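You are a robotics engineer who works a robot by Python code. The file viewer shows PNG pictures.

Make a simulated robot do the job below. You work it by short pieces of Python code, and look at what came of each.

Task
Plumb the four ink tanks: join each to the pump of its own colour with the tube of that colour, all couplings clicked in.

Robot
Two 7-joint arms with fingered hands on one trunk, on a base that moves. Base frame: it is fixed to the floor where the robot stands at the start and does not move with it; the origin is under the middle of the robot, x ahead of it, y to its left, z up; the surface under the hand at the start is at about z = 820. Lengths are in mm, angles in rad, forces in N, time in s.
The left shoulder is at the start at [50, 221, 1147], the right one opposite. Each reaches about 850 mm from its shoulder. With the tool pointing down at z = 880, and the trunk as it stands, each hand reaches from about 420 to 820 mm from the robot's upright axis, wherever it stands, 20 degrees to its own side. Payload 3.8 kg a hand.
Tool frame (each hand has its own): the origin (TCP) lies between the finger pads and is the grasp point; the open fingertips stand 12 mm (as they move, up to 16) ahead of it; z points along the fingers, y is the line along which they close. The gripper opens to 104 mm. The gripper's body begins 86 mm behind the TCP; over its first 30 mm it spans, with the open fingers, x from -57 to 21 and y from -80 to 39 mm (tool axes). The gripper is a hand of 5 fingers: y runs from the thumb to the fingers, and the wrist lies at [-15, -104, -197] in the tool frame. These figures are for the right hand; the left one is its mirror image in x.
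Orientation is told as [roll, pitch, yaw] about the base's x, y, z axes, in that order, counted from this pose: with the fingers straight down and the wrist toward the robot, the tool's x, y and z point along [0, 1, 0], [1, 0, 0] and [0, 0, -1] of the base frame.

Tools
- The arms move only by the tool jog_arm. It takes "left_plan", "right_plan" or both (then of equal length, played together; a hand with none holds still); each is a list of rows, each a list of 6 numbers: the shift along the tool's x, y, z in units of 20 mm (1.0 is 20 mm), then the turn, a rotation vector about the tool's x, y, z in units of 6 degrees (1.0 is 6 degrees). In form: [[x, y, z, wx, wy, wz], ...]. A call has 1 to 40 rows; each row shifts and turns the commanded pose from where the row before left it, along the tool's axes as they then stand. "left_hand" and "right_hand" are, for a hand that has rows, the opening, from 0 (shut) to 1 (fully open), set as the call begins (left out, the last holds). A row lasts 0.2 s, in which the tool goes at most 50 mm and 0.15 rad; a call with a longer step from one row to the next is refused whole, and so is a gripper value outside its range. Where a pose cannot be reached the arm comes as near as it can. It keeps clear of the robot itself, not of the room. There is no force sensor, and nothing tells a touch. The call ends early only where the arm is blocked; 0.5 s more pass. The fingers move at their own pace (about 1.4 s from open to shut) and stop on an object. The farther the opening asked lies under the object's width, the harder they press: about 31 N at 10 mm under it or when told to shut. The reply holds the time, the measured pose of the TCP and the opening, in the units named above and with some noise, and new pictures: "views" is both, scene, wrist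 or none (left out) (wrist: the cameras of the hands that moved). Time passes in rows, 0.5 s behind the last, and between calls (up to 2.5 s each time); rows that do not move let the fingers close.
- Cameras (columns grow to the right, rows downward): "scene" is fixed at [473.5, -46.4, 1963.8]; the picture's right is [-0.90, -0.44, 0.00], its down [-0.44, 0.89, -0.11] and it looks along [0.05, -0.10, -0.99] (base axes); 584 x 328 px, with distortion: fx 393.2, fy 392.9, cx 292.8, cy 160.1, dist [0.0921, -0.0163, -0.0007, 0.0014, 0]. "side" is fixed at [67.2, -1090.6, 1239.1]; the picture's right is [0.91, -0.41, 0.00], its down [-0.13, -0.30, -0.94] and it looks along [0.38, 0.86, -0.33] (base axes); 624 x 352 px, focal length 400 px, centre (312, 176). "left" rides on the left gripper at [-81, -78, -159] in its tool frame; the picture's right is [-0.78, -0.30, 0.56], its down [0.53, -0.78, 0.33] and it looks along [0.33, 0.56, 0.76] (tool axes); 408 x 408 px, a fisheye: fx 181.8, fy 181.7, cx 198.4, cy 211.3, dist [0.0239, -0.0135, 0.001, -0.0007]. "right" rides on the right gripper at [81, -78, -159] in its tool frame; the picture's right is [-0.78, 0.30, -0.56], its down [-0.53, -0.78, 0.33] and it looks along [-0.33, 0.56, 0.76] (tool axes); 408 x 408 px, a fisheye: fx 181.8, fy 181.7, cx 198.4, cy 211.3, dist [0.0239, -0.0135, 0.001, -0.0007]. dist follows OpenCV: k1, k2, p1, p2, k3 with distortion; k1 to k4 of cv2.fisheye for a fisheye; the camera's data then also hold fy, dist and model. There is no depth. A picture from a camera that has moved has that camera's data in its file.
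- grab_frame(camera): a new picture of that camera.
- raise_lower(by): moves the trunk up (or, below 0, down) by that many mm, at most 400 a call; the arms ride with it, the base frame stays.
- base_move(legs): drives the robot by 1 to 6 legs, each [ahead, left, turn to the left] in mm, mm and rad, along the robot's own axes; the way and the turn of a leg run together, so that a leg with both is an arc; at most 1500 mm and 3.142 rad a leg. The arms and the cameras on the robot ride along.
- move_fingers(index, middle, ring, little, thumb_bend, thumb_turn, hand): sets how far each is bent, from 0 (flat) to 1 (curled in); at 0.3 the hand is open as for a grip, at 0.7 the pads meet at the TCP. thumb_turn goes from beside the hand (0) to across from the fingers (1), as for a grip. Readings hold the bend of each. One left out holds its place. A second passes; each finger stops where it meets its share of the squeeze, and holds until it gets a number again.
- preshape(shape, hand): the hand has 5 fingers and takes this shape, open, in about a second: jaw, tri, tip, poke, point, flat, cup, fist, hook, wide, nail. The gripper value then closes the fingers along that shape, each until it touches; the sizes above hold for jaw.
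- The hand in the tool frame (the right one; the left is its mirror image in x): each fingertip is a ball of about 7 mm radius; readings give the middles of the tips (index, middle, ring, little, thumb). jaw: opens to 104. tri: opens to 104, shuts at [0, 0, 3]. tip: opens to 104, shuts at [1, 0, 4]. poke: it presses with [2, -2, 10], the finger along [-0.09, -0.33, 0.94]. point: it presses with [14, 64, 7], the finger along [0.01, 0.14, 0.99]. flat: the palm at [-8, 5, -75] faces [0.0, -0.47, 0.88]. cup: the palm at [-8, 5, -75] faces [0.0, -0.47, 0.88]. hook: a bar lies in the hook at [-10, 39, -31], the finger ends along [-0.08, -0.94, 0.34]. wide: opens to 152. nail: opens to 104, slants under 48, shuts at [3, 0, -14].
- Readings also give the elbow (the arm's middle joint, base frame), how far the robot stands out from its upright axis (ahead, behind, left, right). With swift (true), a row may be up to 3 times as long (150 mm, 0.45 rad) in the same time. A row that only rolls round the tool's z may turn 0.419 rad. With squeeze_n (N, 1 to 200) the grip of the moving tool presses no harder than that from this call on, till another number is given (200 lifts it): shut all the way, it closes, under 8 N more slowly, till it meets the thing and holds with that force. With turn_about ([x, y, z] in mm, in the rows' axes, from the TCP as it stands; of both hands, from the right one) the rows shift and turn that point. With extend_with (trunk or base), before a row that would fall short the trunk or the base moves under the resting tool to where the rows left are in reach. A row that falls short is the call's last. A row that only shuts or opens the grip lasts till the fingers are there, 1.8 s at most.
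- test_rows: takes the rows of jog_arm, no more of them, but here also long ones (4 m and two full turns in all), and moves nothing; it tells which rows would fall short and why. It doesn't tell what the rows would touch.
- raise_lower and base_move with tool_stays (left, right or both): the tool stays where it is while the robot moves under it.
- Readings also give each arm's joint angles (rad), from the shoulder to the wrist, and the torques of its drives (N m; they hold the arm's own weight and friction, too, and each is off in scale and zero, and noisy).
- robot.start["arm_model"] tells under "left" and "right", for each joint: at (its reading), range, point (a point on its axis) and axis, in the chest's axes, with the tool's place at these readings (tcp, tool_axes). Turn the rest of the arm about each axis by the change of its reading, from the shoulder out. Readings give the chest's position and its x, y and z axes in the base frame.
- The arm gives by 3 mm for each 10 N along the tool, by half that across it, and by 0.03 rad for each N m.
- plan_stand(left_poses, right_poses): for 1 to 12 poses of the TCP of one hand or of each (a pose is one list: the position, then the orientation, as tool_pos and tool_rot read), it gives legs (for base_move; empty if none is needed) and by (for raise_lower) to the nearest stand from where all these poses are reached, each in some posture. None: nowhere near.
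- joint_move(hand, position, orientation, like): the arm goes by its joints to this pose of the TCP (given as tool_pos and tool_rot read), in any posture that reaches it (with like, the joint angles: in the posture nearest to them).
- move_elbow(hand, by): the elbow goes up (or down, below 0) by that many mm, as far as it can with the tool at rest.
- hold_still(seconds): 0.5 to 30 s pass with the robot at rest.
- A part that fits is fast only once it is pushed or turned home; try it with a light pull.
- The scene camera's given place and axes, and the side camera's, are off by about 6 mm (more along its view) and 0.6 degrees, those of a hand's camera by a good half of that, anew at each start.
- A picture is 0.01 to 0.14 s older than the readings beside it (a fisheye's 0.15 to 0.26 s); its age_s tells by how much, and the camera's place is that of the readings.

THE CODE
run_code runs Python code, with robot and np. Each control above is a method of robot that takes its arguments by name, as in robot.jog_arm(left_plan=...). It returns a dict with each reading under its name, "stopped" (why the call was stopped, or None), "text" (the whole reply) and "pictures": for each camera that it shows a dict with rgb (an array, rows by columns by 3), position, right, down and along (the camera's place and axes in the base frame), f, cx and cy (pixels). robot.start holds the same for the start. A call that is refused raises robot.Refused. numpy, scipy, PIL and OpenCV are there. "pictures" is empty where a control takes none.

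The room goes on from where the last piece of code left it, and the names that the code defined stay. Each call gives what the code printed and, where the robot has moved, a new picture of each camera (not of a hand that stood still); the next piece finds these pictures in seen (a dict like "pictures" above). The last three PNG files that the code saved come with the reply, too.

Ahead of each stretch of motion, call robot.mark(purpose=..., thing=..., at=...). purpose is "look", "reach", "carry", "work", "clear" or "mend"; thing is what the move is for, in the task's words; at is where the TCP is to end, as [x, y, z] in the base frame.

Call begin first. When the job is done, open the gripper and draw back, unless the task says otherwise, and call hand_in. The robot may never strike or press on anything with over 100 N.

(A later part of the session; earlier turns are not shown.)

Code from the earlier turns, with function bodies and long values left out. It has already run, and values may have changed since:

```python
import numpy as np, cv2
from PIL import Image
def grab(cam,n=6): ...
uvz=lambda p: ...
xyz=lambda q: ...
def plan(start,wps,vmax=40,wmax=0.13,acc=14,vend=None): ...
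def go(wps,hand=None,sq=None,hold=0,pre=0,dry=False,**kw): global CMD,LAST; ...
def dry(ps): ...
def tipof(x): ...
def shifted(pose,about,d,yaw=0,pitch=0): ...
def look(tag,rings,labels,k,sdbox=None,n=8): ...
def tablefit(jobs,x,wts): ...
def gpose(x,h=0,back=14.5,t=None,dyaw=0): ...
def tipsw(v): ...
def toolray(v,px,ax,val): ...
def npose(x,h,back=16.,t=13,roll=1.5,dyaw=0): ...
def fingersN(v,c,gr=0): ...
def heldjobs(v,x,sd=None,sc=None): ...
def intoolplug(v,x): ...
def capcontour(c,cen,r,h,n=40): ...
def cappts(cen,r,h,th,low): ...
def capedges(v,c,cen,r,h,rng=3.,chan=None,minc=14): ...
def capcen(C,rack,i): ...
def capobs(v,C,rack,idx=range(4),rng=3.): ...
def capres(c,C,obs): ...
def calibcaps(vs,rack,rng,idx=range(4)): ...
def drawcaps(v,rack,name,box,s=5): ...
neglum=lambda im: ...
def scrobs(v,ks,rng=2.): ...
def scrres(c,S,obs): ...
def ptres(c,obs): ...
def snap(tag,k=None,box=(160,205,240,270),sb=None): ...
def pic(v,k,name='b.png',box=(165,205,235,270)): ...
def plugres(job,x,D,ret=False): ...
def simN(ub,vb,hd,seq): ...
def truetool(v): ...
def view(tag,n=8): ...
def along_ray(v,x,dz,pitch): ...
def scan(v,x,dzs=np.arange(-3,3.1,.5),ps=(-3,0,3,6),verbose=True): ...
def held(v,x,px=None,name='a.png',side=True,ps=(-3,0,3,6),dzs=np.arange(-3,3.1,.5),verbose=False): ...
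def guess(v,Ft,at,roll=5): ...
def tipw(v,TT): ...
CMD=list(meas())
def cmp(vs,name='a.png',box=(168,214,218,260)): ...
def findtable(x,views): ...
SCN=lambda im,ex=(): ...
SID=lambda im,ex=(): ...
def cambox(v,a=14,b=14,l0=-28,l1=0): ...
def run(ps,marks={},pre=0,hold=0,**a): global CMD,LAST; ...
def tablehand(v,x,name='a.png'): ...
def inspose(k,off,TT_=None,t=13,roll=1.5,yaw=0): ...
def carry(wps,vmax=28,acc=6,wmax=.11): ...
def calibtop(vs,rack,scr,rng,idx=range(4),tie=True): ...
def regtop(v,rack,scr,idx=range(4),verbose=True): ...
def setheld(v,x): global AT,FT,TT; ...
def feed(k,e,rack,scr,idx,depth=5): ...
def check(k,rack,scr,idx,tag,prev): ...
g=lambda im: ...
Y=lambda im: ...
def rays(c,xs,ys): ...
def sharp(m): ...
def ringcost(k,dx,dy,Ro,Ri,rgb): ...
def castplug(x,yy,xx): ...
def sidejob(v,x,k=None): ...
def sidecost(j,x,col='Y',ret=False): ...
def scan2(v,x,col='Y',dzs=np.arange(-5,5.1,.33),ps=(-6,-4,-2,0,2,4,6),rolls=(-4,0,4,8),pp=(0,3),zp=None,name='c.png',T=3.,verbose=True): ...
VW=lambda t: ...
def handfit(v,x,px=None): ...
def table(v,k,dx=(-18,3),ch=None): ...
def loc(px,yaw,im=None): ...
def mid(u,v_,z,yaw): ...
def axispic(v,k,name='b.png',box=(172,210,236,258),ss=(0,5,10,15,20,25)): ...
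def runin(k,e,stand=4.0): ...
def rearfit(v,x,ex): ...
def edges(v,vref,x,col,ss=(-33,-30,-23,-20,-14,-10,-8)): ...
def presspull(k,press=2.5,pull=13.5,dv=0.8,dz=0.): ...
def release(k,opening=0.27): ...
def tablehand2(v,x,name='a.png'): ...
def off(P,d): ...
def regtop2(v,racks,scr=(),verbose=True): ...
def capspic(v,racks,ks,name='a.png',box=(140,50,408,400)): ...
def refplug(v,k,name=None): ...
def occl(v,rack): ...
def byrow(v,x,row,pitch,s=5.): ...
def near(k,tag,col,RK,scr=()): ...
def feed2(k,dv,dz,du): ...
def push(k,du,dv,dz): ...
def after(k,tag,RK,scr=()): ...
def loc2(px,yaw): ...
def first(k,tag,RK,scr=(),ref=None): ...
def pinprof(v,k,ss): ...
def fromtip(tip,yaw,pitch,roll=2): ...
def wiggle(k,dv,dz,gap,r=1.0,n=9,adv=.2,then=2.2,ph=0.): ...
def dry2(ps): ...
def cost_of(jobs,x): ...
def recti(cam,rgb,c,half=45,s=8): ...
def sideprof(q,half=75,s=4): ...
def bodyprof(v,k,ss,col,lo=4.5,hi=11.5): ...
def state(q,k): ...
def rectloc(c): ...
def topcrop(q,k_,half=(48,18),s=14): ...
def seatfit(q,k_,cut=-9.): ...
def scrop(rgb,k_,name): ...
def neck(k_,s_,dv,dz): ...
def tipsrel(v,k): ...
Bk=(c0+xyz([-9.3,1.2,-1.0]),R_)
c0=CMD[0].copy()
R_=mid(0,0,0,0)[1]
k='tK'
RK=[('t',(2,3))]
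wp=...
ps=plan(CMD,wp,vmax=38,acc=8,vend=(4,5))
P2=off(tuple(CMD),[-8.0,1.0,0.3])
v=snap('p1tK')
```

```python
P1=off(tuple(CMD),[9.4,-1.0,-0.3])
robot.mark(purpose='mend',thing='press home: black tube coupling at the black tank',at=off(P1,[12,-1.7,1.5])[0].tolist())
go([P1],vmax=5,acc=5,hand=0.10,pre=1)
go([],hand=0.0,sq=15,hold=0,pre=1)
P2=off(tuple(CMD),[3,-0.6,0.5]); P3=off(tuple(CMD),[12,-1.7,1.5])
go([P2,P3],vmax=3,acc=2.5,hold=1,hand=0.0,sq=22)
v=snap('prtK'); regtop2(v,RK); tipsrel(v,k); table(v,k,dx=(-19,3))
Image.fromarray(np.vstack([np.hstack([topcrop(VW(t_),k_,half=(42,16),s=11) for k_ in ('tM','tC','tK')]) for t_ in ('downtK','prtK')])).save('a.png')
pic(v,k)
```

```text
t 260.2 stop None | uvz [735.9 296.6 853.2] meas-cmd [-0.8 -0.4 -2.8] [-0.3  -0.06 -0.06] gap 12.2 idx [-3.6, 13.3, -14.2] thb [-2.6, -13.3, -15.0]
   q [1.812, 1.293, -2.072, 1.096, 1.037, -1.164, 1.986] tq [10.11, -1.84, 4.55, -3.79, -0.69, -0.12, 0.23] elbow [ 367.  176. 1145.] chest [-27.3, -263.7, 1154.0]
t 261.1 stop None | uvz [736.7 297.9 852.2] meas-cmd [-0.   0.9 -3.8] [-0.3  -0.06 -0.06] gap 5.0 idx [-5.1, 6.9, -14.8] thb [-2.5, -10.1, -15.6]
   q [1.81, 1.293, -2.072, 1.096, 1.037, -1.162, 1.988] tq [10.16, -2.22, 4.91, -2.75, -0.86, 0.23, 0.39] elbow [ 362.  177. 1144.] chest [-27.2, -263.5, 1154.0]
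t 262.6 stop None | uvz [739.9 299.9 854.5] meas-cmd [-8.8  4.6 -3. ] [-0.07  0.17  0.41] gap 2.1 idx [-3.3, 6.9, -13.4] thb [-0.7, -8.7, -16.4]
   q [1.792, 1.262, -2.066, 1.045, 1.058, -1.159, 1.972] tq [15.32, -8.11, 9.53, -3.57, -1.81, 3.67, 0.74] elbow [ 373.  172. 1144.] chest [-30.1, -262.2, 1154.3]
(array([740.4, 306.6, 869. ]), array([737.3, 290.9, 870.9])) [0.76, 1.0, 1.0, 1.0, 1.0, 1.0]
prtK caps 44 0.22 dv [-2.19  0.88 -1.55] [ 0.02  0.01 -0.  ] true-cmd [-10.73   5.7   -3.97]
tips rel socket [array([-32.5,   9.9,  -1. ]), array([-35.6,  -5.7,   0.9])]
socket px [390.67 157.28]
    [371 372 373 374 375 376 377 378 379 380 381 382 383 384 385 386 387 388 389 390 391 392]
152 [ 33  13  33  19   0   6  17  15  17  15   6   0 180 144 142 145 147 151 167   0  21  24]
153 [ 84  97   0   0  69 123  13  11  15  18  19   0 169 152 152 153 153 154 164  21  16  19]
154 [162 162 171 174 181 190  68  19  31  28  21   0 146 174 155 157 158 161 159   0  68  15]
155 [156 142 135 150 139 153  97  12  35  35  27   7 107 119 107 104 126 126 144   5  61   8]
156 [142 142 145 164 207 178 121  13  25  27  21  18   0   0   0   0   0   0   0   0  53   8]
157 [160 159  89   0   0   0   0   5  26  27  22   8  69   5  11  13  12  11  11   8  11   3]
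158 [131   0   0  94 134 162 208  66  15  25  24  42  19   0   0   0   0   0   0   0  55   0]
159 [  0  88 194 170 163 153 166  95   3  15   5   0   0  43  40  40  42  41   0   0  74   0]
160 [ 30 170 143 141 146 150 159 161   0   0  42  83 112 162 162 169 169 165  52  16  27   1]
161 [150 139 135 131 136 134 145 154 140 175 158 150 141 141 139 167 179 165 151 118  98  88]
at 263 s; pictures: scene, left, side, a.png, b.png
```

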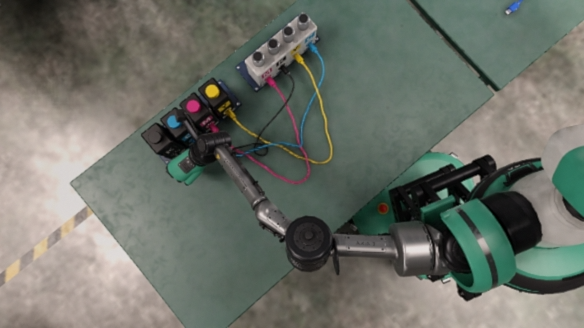

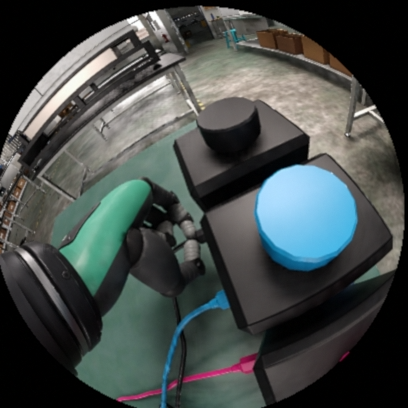

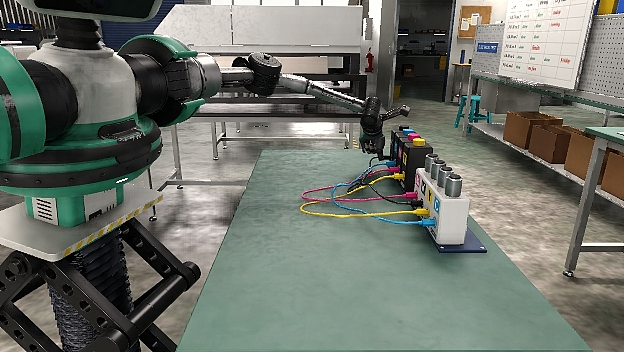

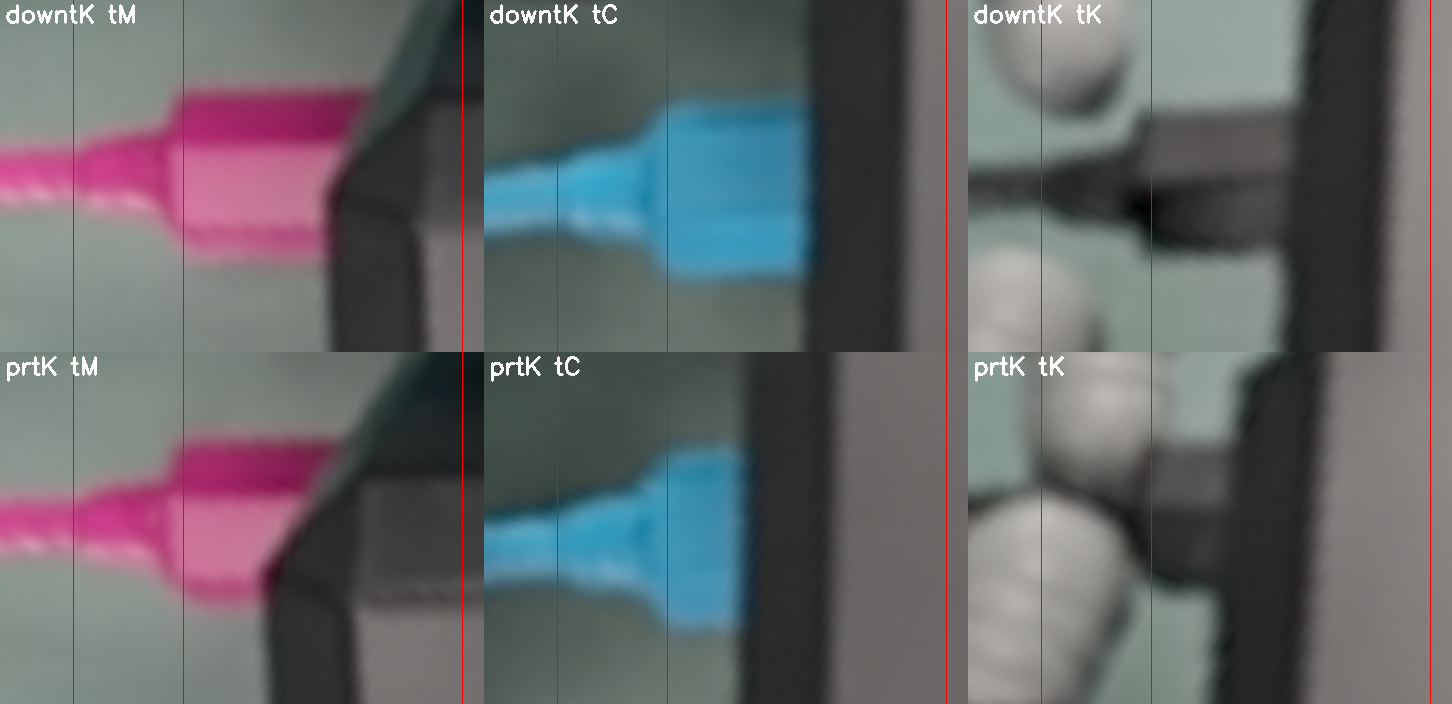

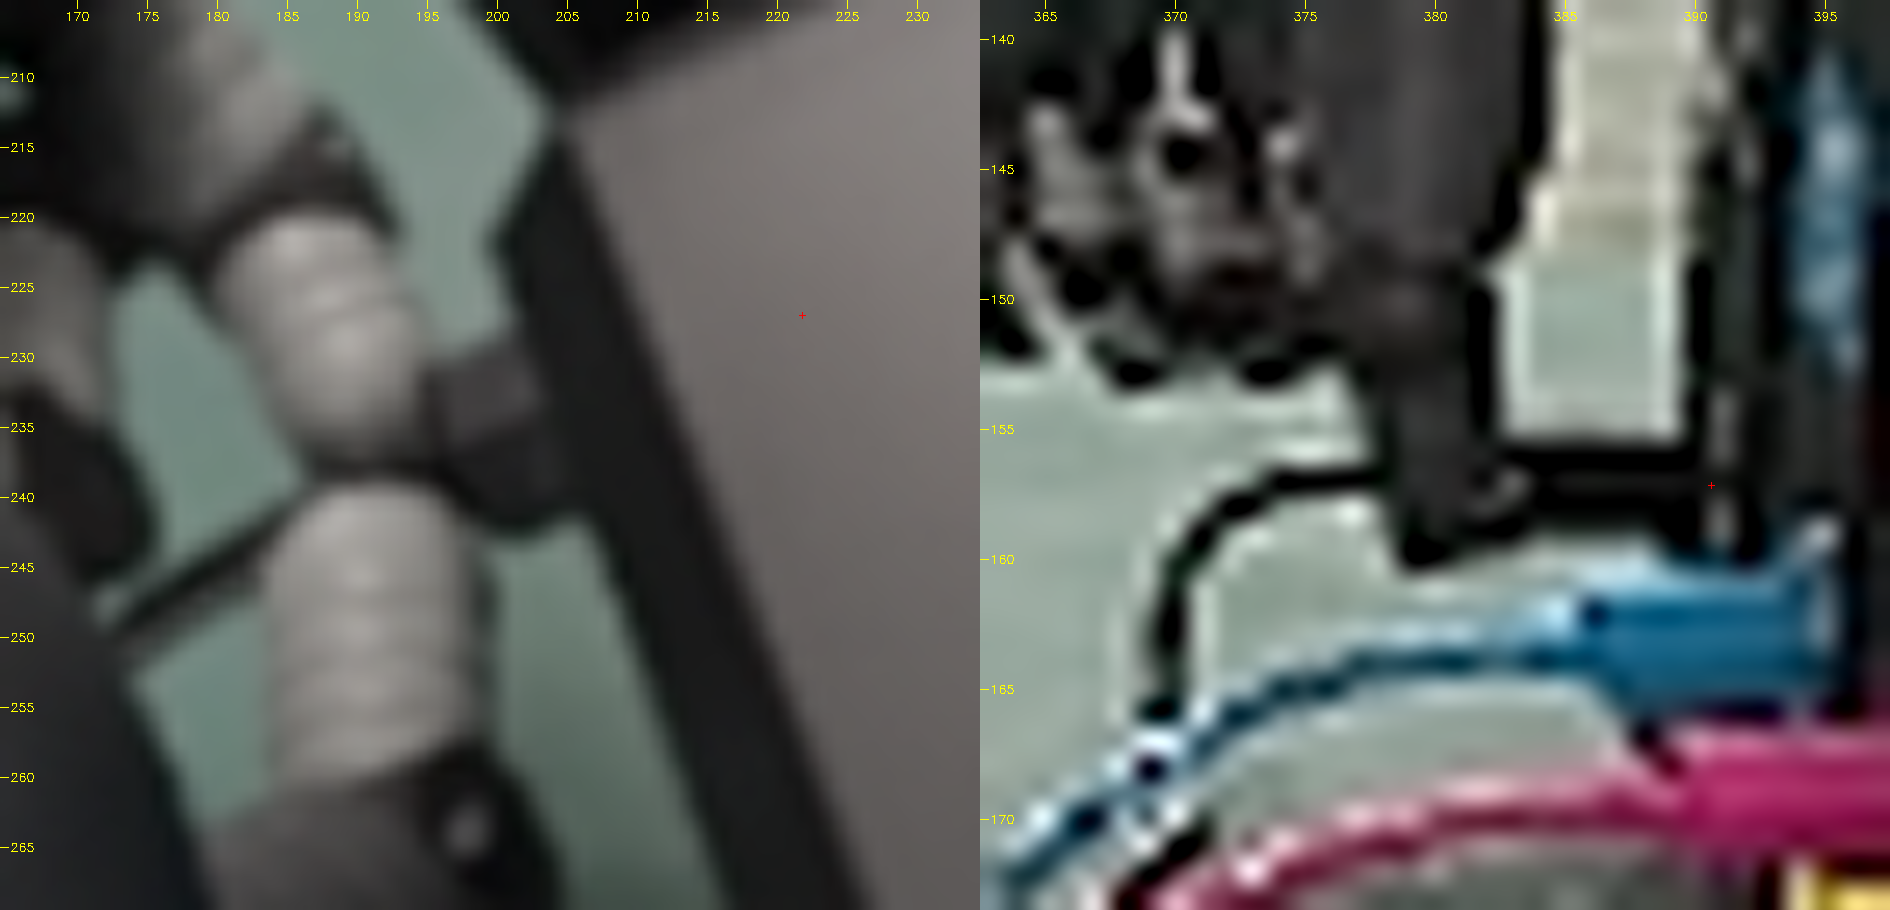

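```python
c0=CMD[0].copy(); R_=CMD[1].copy()
A=(c0+xyz([1.5,-3.0,-0.3]),R_)
robot.mark(purpose='work',thing='press home: black tube coupling at the black tank',at=A[0].tolist())
go([A],vmax=1.8,acc=2,hold=1)
v=snap('pr2tK'); regtop2(v,RK); tipsrel(v,k); table(v,k,dx=(-19,3))
Bk=(A[0]+xyz([-11.5,4.2,-1.0]),R_); go([Bk],vmax=4.5,acc=4)
c0=CMD[0].copy(); wp=[(c0+xyz([-2,0.3,9]),R_),(c0+xyz([-8,0,28]),R_)]
robot.mark(purpose='clear',thing='black tube at the black tank',at=wp[-1][0].tolist())
go(wp,hand=0.2,sq=200,pre=2,vmax=14,acc=7)
v=snap('reltK'); regtop2(v,RK); table(v,k,dx=(-19,3))
Image.fromarray(np.vstack([np.hstack([topcrop(VW(t_),k_,half=(42,16),s=11) for k_ in ('tM','tC','tK')]) for t_ in ('downtK','pr2tK','reltK')])).save('a.png')
```

```text
t 263.4 stop None | uvz [740.1 299.5 854.4] meas-cmd [-10.1   7.2  -2.8] [-0.01 -0.01  0.69] gap 2.1 idx [-3.3, 6.9, -13.4] thb [-0.8, -7.7, -16.8]
   q [1.789, 1.257, -2.065, 1.042, 1.058, -1.161, 1.979] tq [16.03, -12.33, 10.56, -0.54, -1.04, 4.73, 0.67] elbow [ 373.  170. 1142.] chest [-32.0, -261.8, 1153.9]
(array([739.6, 305.1, 868.4]), array([736.6, 290.4, 870.8])) [0.76, 1.0, 1.0, 1.0, 1.0, 1.0]
pr2tK caps 39 0.24 dv [-1.26  0.74 -0.75] [0.01 0.   0.  ] true-cmd [-11.92   7.04  -3.45]
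tips rel socket [array([-32.3,   8.3,  -0.8]), array([-35.3,  -6.4,   1.6])]
socket px [390.67 157.28]
    [371 372 373 374 375 376 377 378 379 380 381 382 383 384 385 386 387 388 389 390 391 392]
152 [ 77  32  36  30   0   0   9  17  21  16   9   3 176 138 140 142 143 146 163   0  20  22]
153 [ 81  91   0   0  90 140   7  16  12  20  23   9 183 150 151 154 152 154 158  19  16  20]
154 [160 158 141 168 163 188  63  26  36  34  29  14 135 161 152 155 157 161 160   0  67  14]
155 [149 127 139 130 137 156  44  17  51  53  40  11 147 122 121 121 121 122 142   3  61   7]
156 [137 125 135 161 176 159 142  24  38  41  38  24  87   0   0   0   0   0   0   0  56   7]
157 [155 180  84   0   0   0   0  21  45  40  40  17 174   0   9  12  12  12  10   7  11   3]
158 [124   0   0  89 126 158 171  63  31  44  38  32  22   0   0   0   0   0   1   0  55   0]
159 [  0  32 196 166 157 151 164  98  17  18  25  16  12   0   0   0   0   0   0   0  74   0]
160 [ 20 174 139 136 141 145 158 126   0   0   0  47  85 179 173 182 183 174  58  24  27   1]
161 [151 136 130 127 130 129 142 155 139 177 163 155 151 141 139 159 176 156 126  93  86  68]
t 264.5 stop None | uvz [738.6 298.1 853.4] meas-cmd [-0.   1.6 -2.8] [-0.24 -0.18  0.11] gap 2.1 idx [-3.3, 6.9, -13.4] thb [-1.1, -9.0, -16.4]
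   q [1.798, 1.288, -2.058, 1.084, 1.037, -1.162, 1.986] tq [10.23, -4.18, 5.54, -1.81, -0.11, 0.8, 0.09] elbow [ 368.  175. 1144.] chest [-28.5, -264.1, 1153.6]
t 266.7 stop None | uvz [731.3 297.  880.8] meas-cmd [ 0.7  0.5 -3.4] [-0.12 -0.01 -0.06] gap 21.5 idx [-2.4, 18.1, -12.7] thb [-3.4, -18.8, -14.8]
   q [1.918, 1.346, -2.096, 1.169, 1.009, -1.232, 1.96] tq [9.64, -3.14, 4.89, -3.54, -0.67, 0.0, 0.2] elbow [ 354.  186. 1153.] chest [-28.1, -264.6, 1153.3]
(array([730.3, 314.4, 894.4]), array([730.8, 277.5, 895.8])) [0.72, 0.93, 0.95, 0.96, 0.5, 1.0]
reltK caps 47 0.28 dv [-1.    0.91 -1.95] [ 0.    0.01 -0.  ] true-cmd [-0.87  1.04 -5.04]
socket px [390.67 157.28]
    [371 372 373 374 375 376 377 378 379 380 381 382 383 384 385 386 387 388 389 390 391 392]
152 [153 153 155 155 153 170  52  36  44  44  26   0 185 148 145 148 149 150 164   1  27  28]
153 [150 149 149 149 150 166 137   2   5   1   0   0 152 156 157 157 157 158 161  27  23  26]
154 [147 147 148 147 148 151 184   0   0 102 132 188 174 162 156 159 162 167 165   1  69  20]
155 [149 143 152 140 134 134 152 173 183 170 163 171 135 145 148 128 128 131 151   1  61  10]
156 [149 138 142 144 152 155 164 172 181 161 186 154   0   0   0   0   0   0   0   0  76   9]
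157 [153 171 149 160 122  58   1  26   2   0   4  12   5  20  19  18  16  15  14   1  10   2]
158 [182  93   0   0  20  80  82 128 131  90   0   0   0   1   1   1   1   1   2   0  74   0]
159 [  5   0 135 190 178 170 166 163 164 168 181 179   0   0   0   0   0   0   0   0  76   0]
160 [  0 157 153 147 147 151 148 150 149 147 142 147 173 172 177 186 187 177  61  27  31   1]
161 [120 150 135 134 134 132 142 143 143 143 140 136 139 140 142 154 181 163 105 112  87  69]
at 267 s; pictures: scene, left, side, a.png
```

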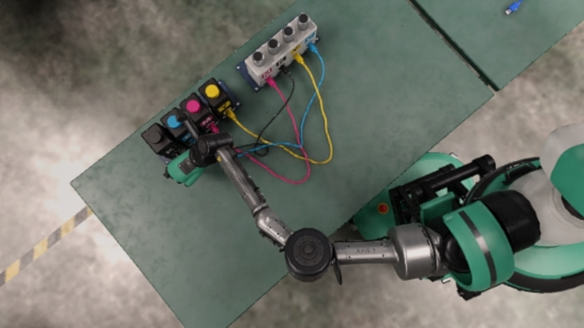

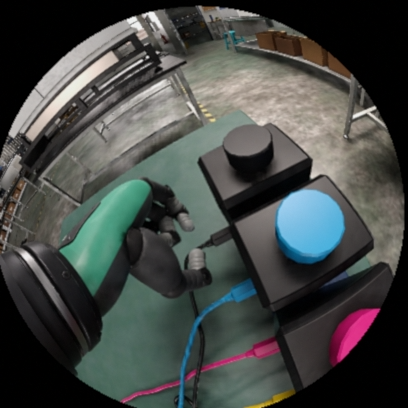

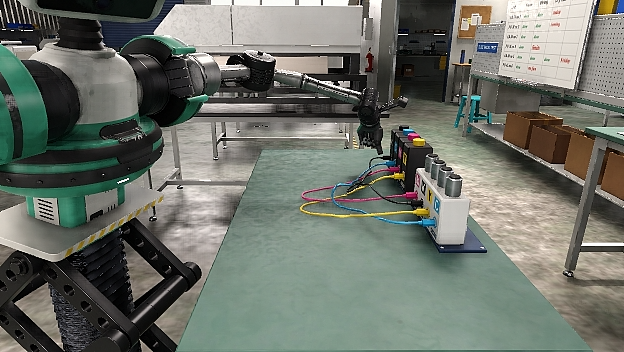

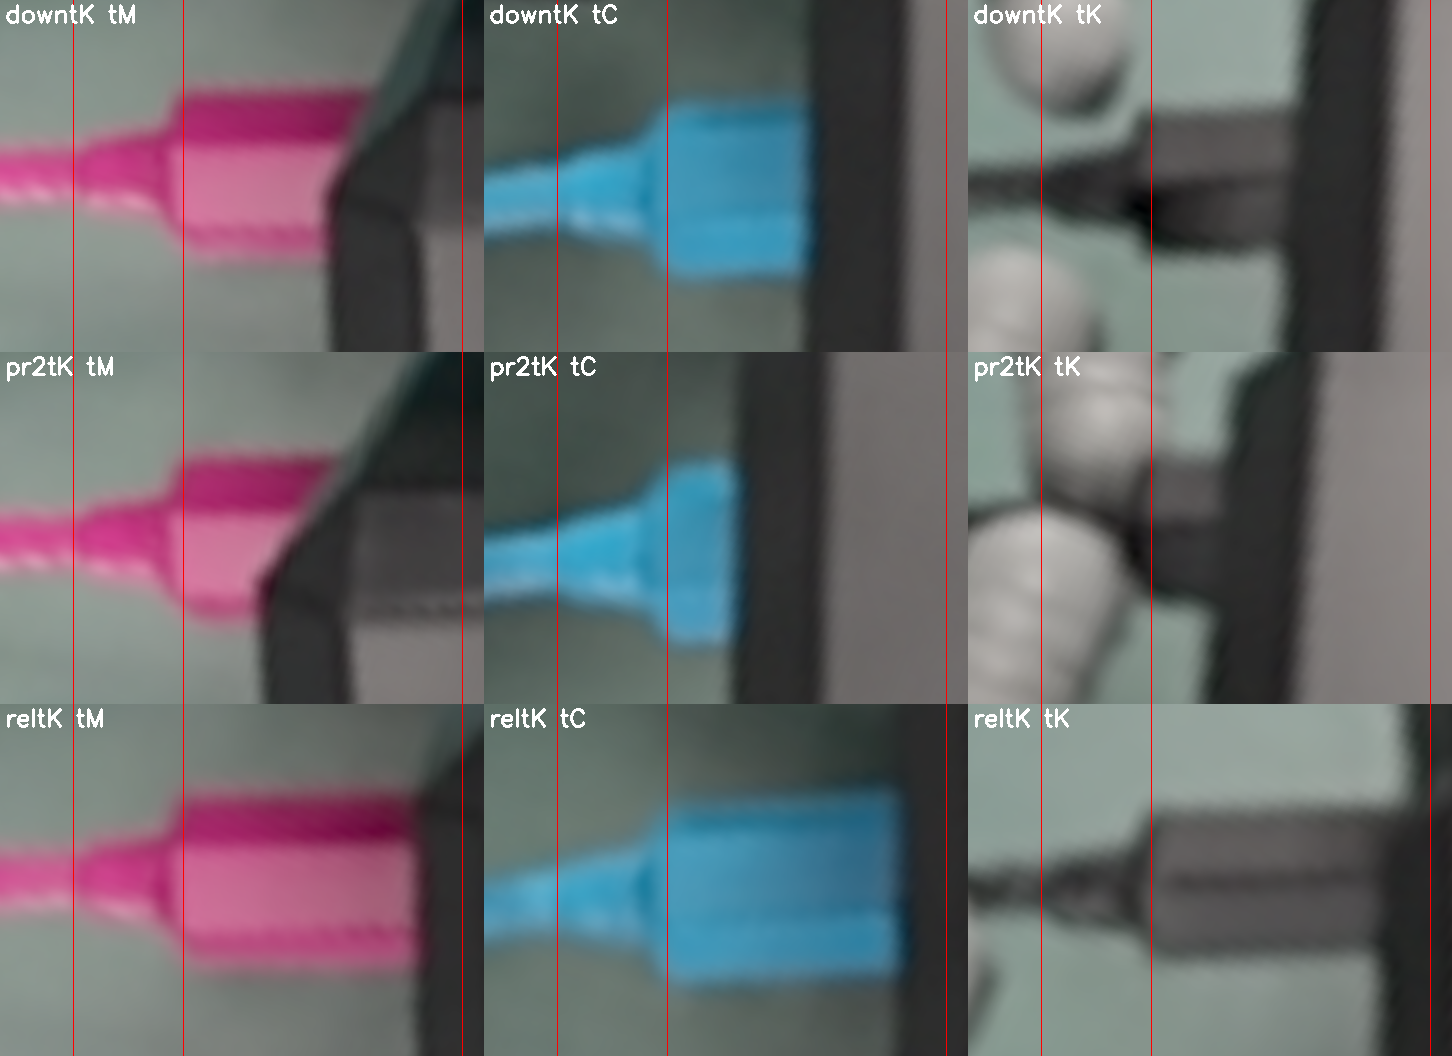

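```python
end=mid(615,265,995,-3)
ps=plan(CMD,[mid(697,292,925,0),end],vmax=36,acc=11); print(dry(ps[1:]))
robot.mark(purpose='clear',thing='all four tubes plumbed',at=end[0].tolist())
run(ps,hold=2,left_hand=0.7)
sc=grab('scene',8); sd=grab('side',8); v=snap('final2')
ims=[scrop(sd['rgb'],k_,k_) for k_ in ['tK','tC','tM','tY','pM','pK','pY','pC']]
Image.fromarray(np.vstack([np.hstack(ims[:4]),np.hstack(ims[4:])])).save('a.png')
I=sd['rgb'][135:260,290:470]; Image.fromarray(cv2.resize(I,None,fx=7,fy=7,interpolation=cv2.INTER_CUBIC)).save('b.png')
I=sc['rgb'][5:200,130:360]; Image.fromarray(cv2.resize(I,None,fx=5,fy=5,interpolation=cv2.INTER_CUBIC)).save('c.png')
```

```text
ok
t 268.8 stop None | uvz [616.2 265.2 991.7] meas-cmd [ 1.2  0.2 -3.3] [-0.18  0.   -0.15] gap 71.8 idx [0.4, 43.5, 4.1] thb [0.3, -43.9, 2.8]
   q [2.159, 1.819, -1.836, 1.834, 0.803, -1.705, 1.794] tq [4.0, -6.62, 6.57, -1.09, -0.62, 0.11, 0.22] elbow [ 234.  234. 1119.] chest [-27.3, -264.8, 1150.1]
(array([618.8, 308.9, 989.5]), array([613.7, 221.6, 988.7])) [0.42, 0.93, 0.95, 0.96, 0.43, 1.0]
at 269 s; pictures: scene, left, side, a.png, b.png, c.png
```

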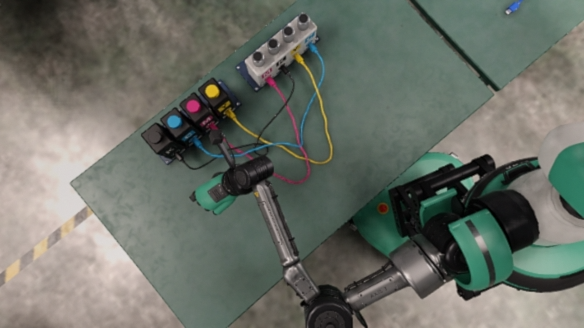

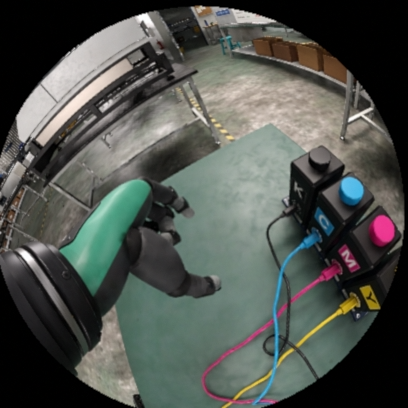

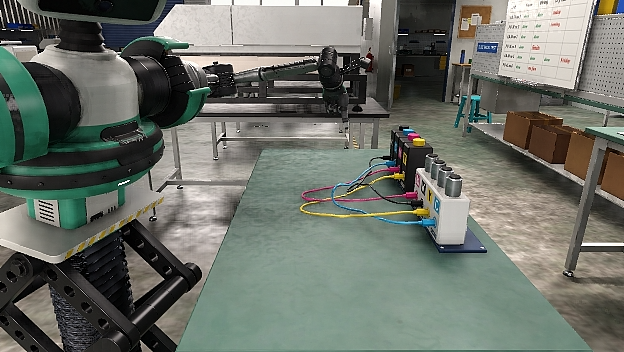

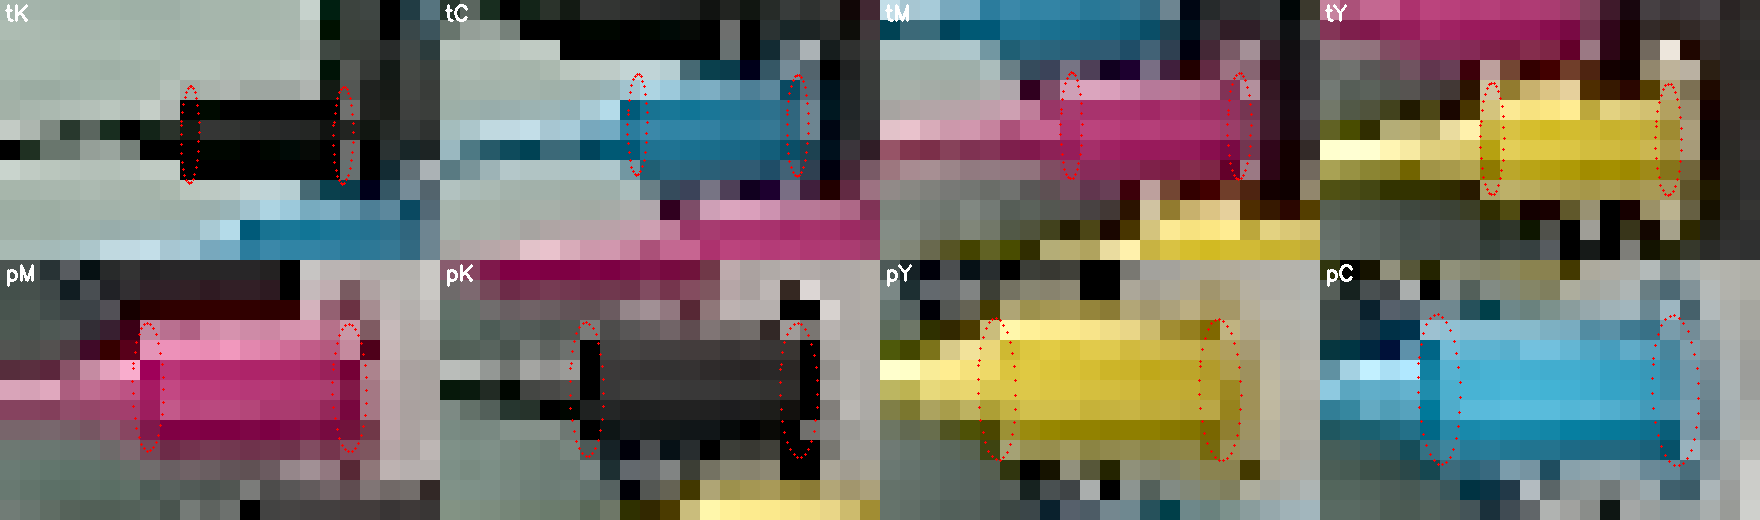

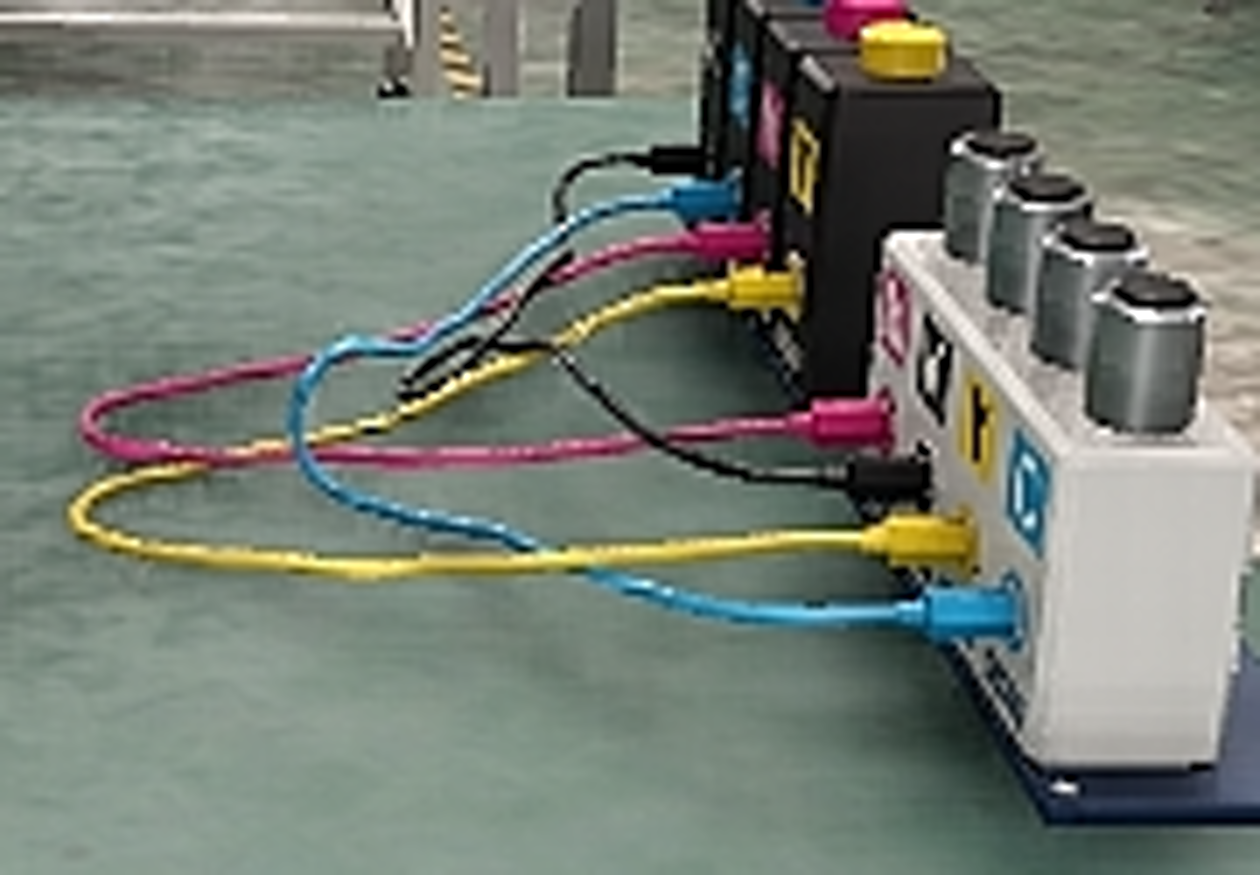

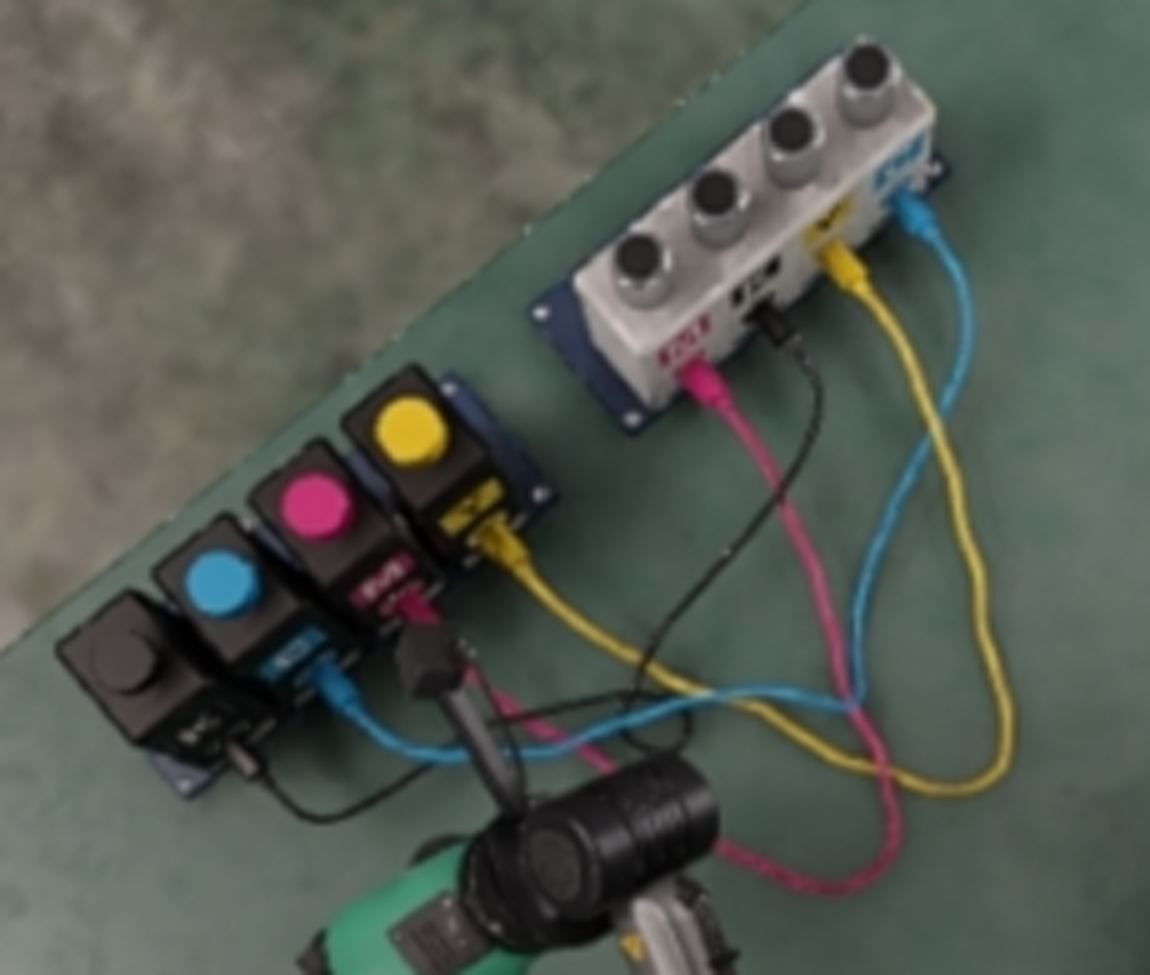

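Request:
hand_in()

```text
Handed in.
```

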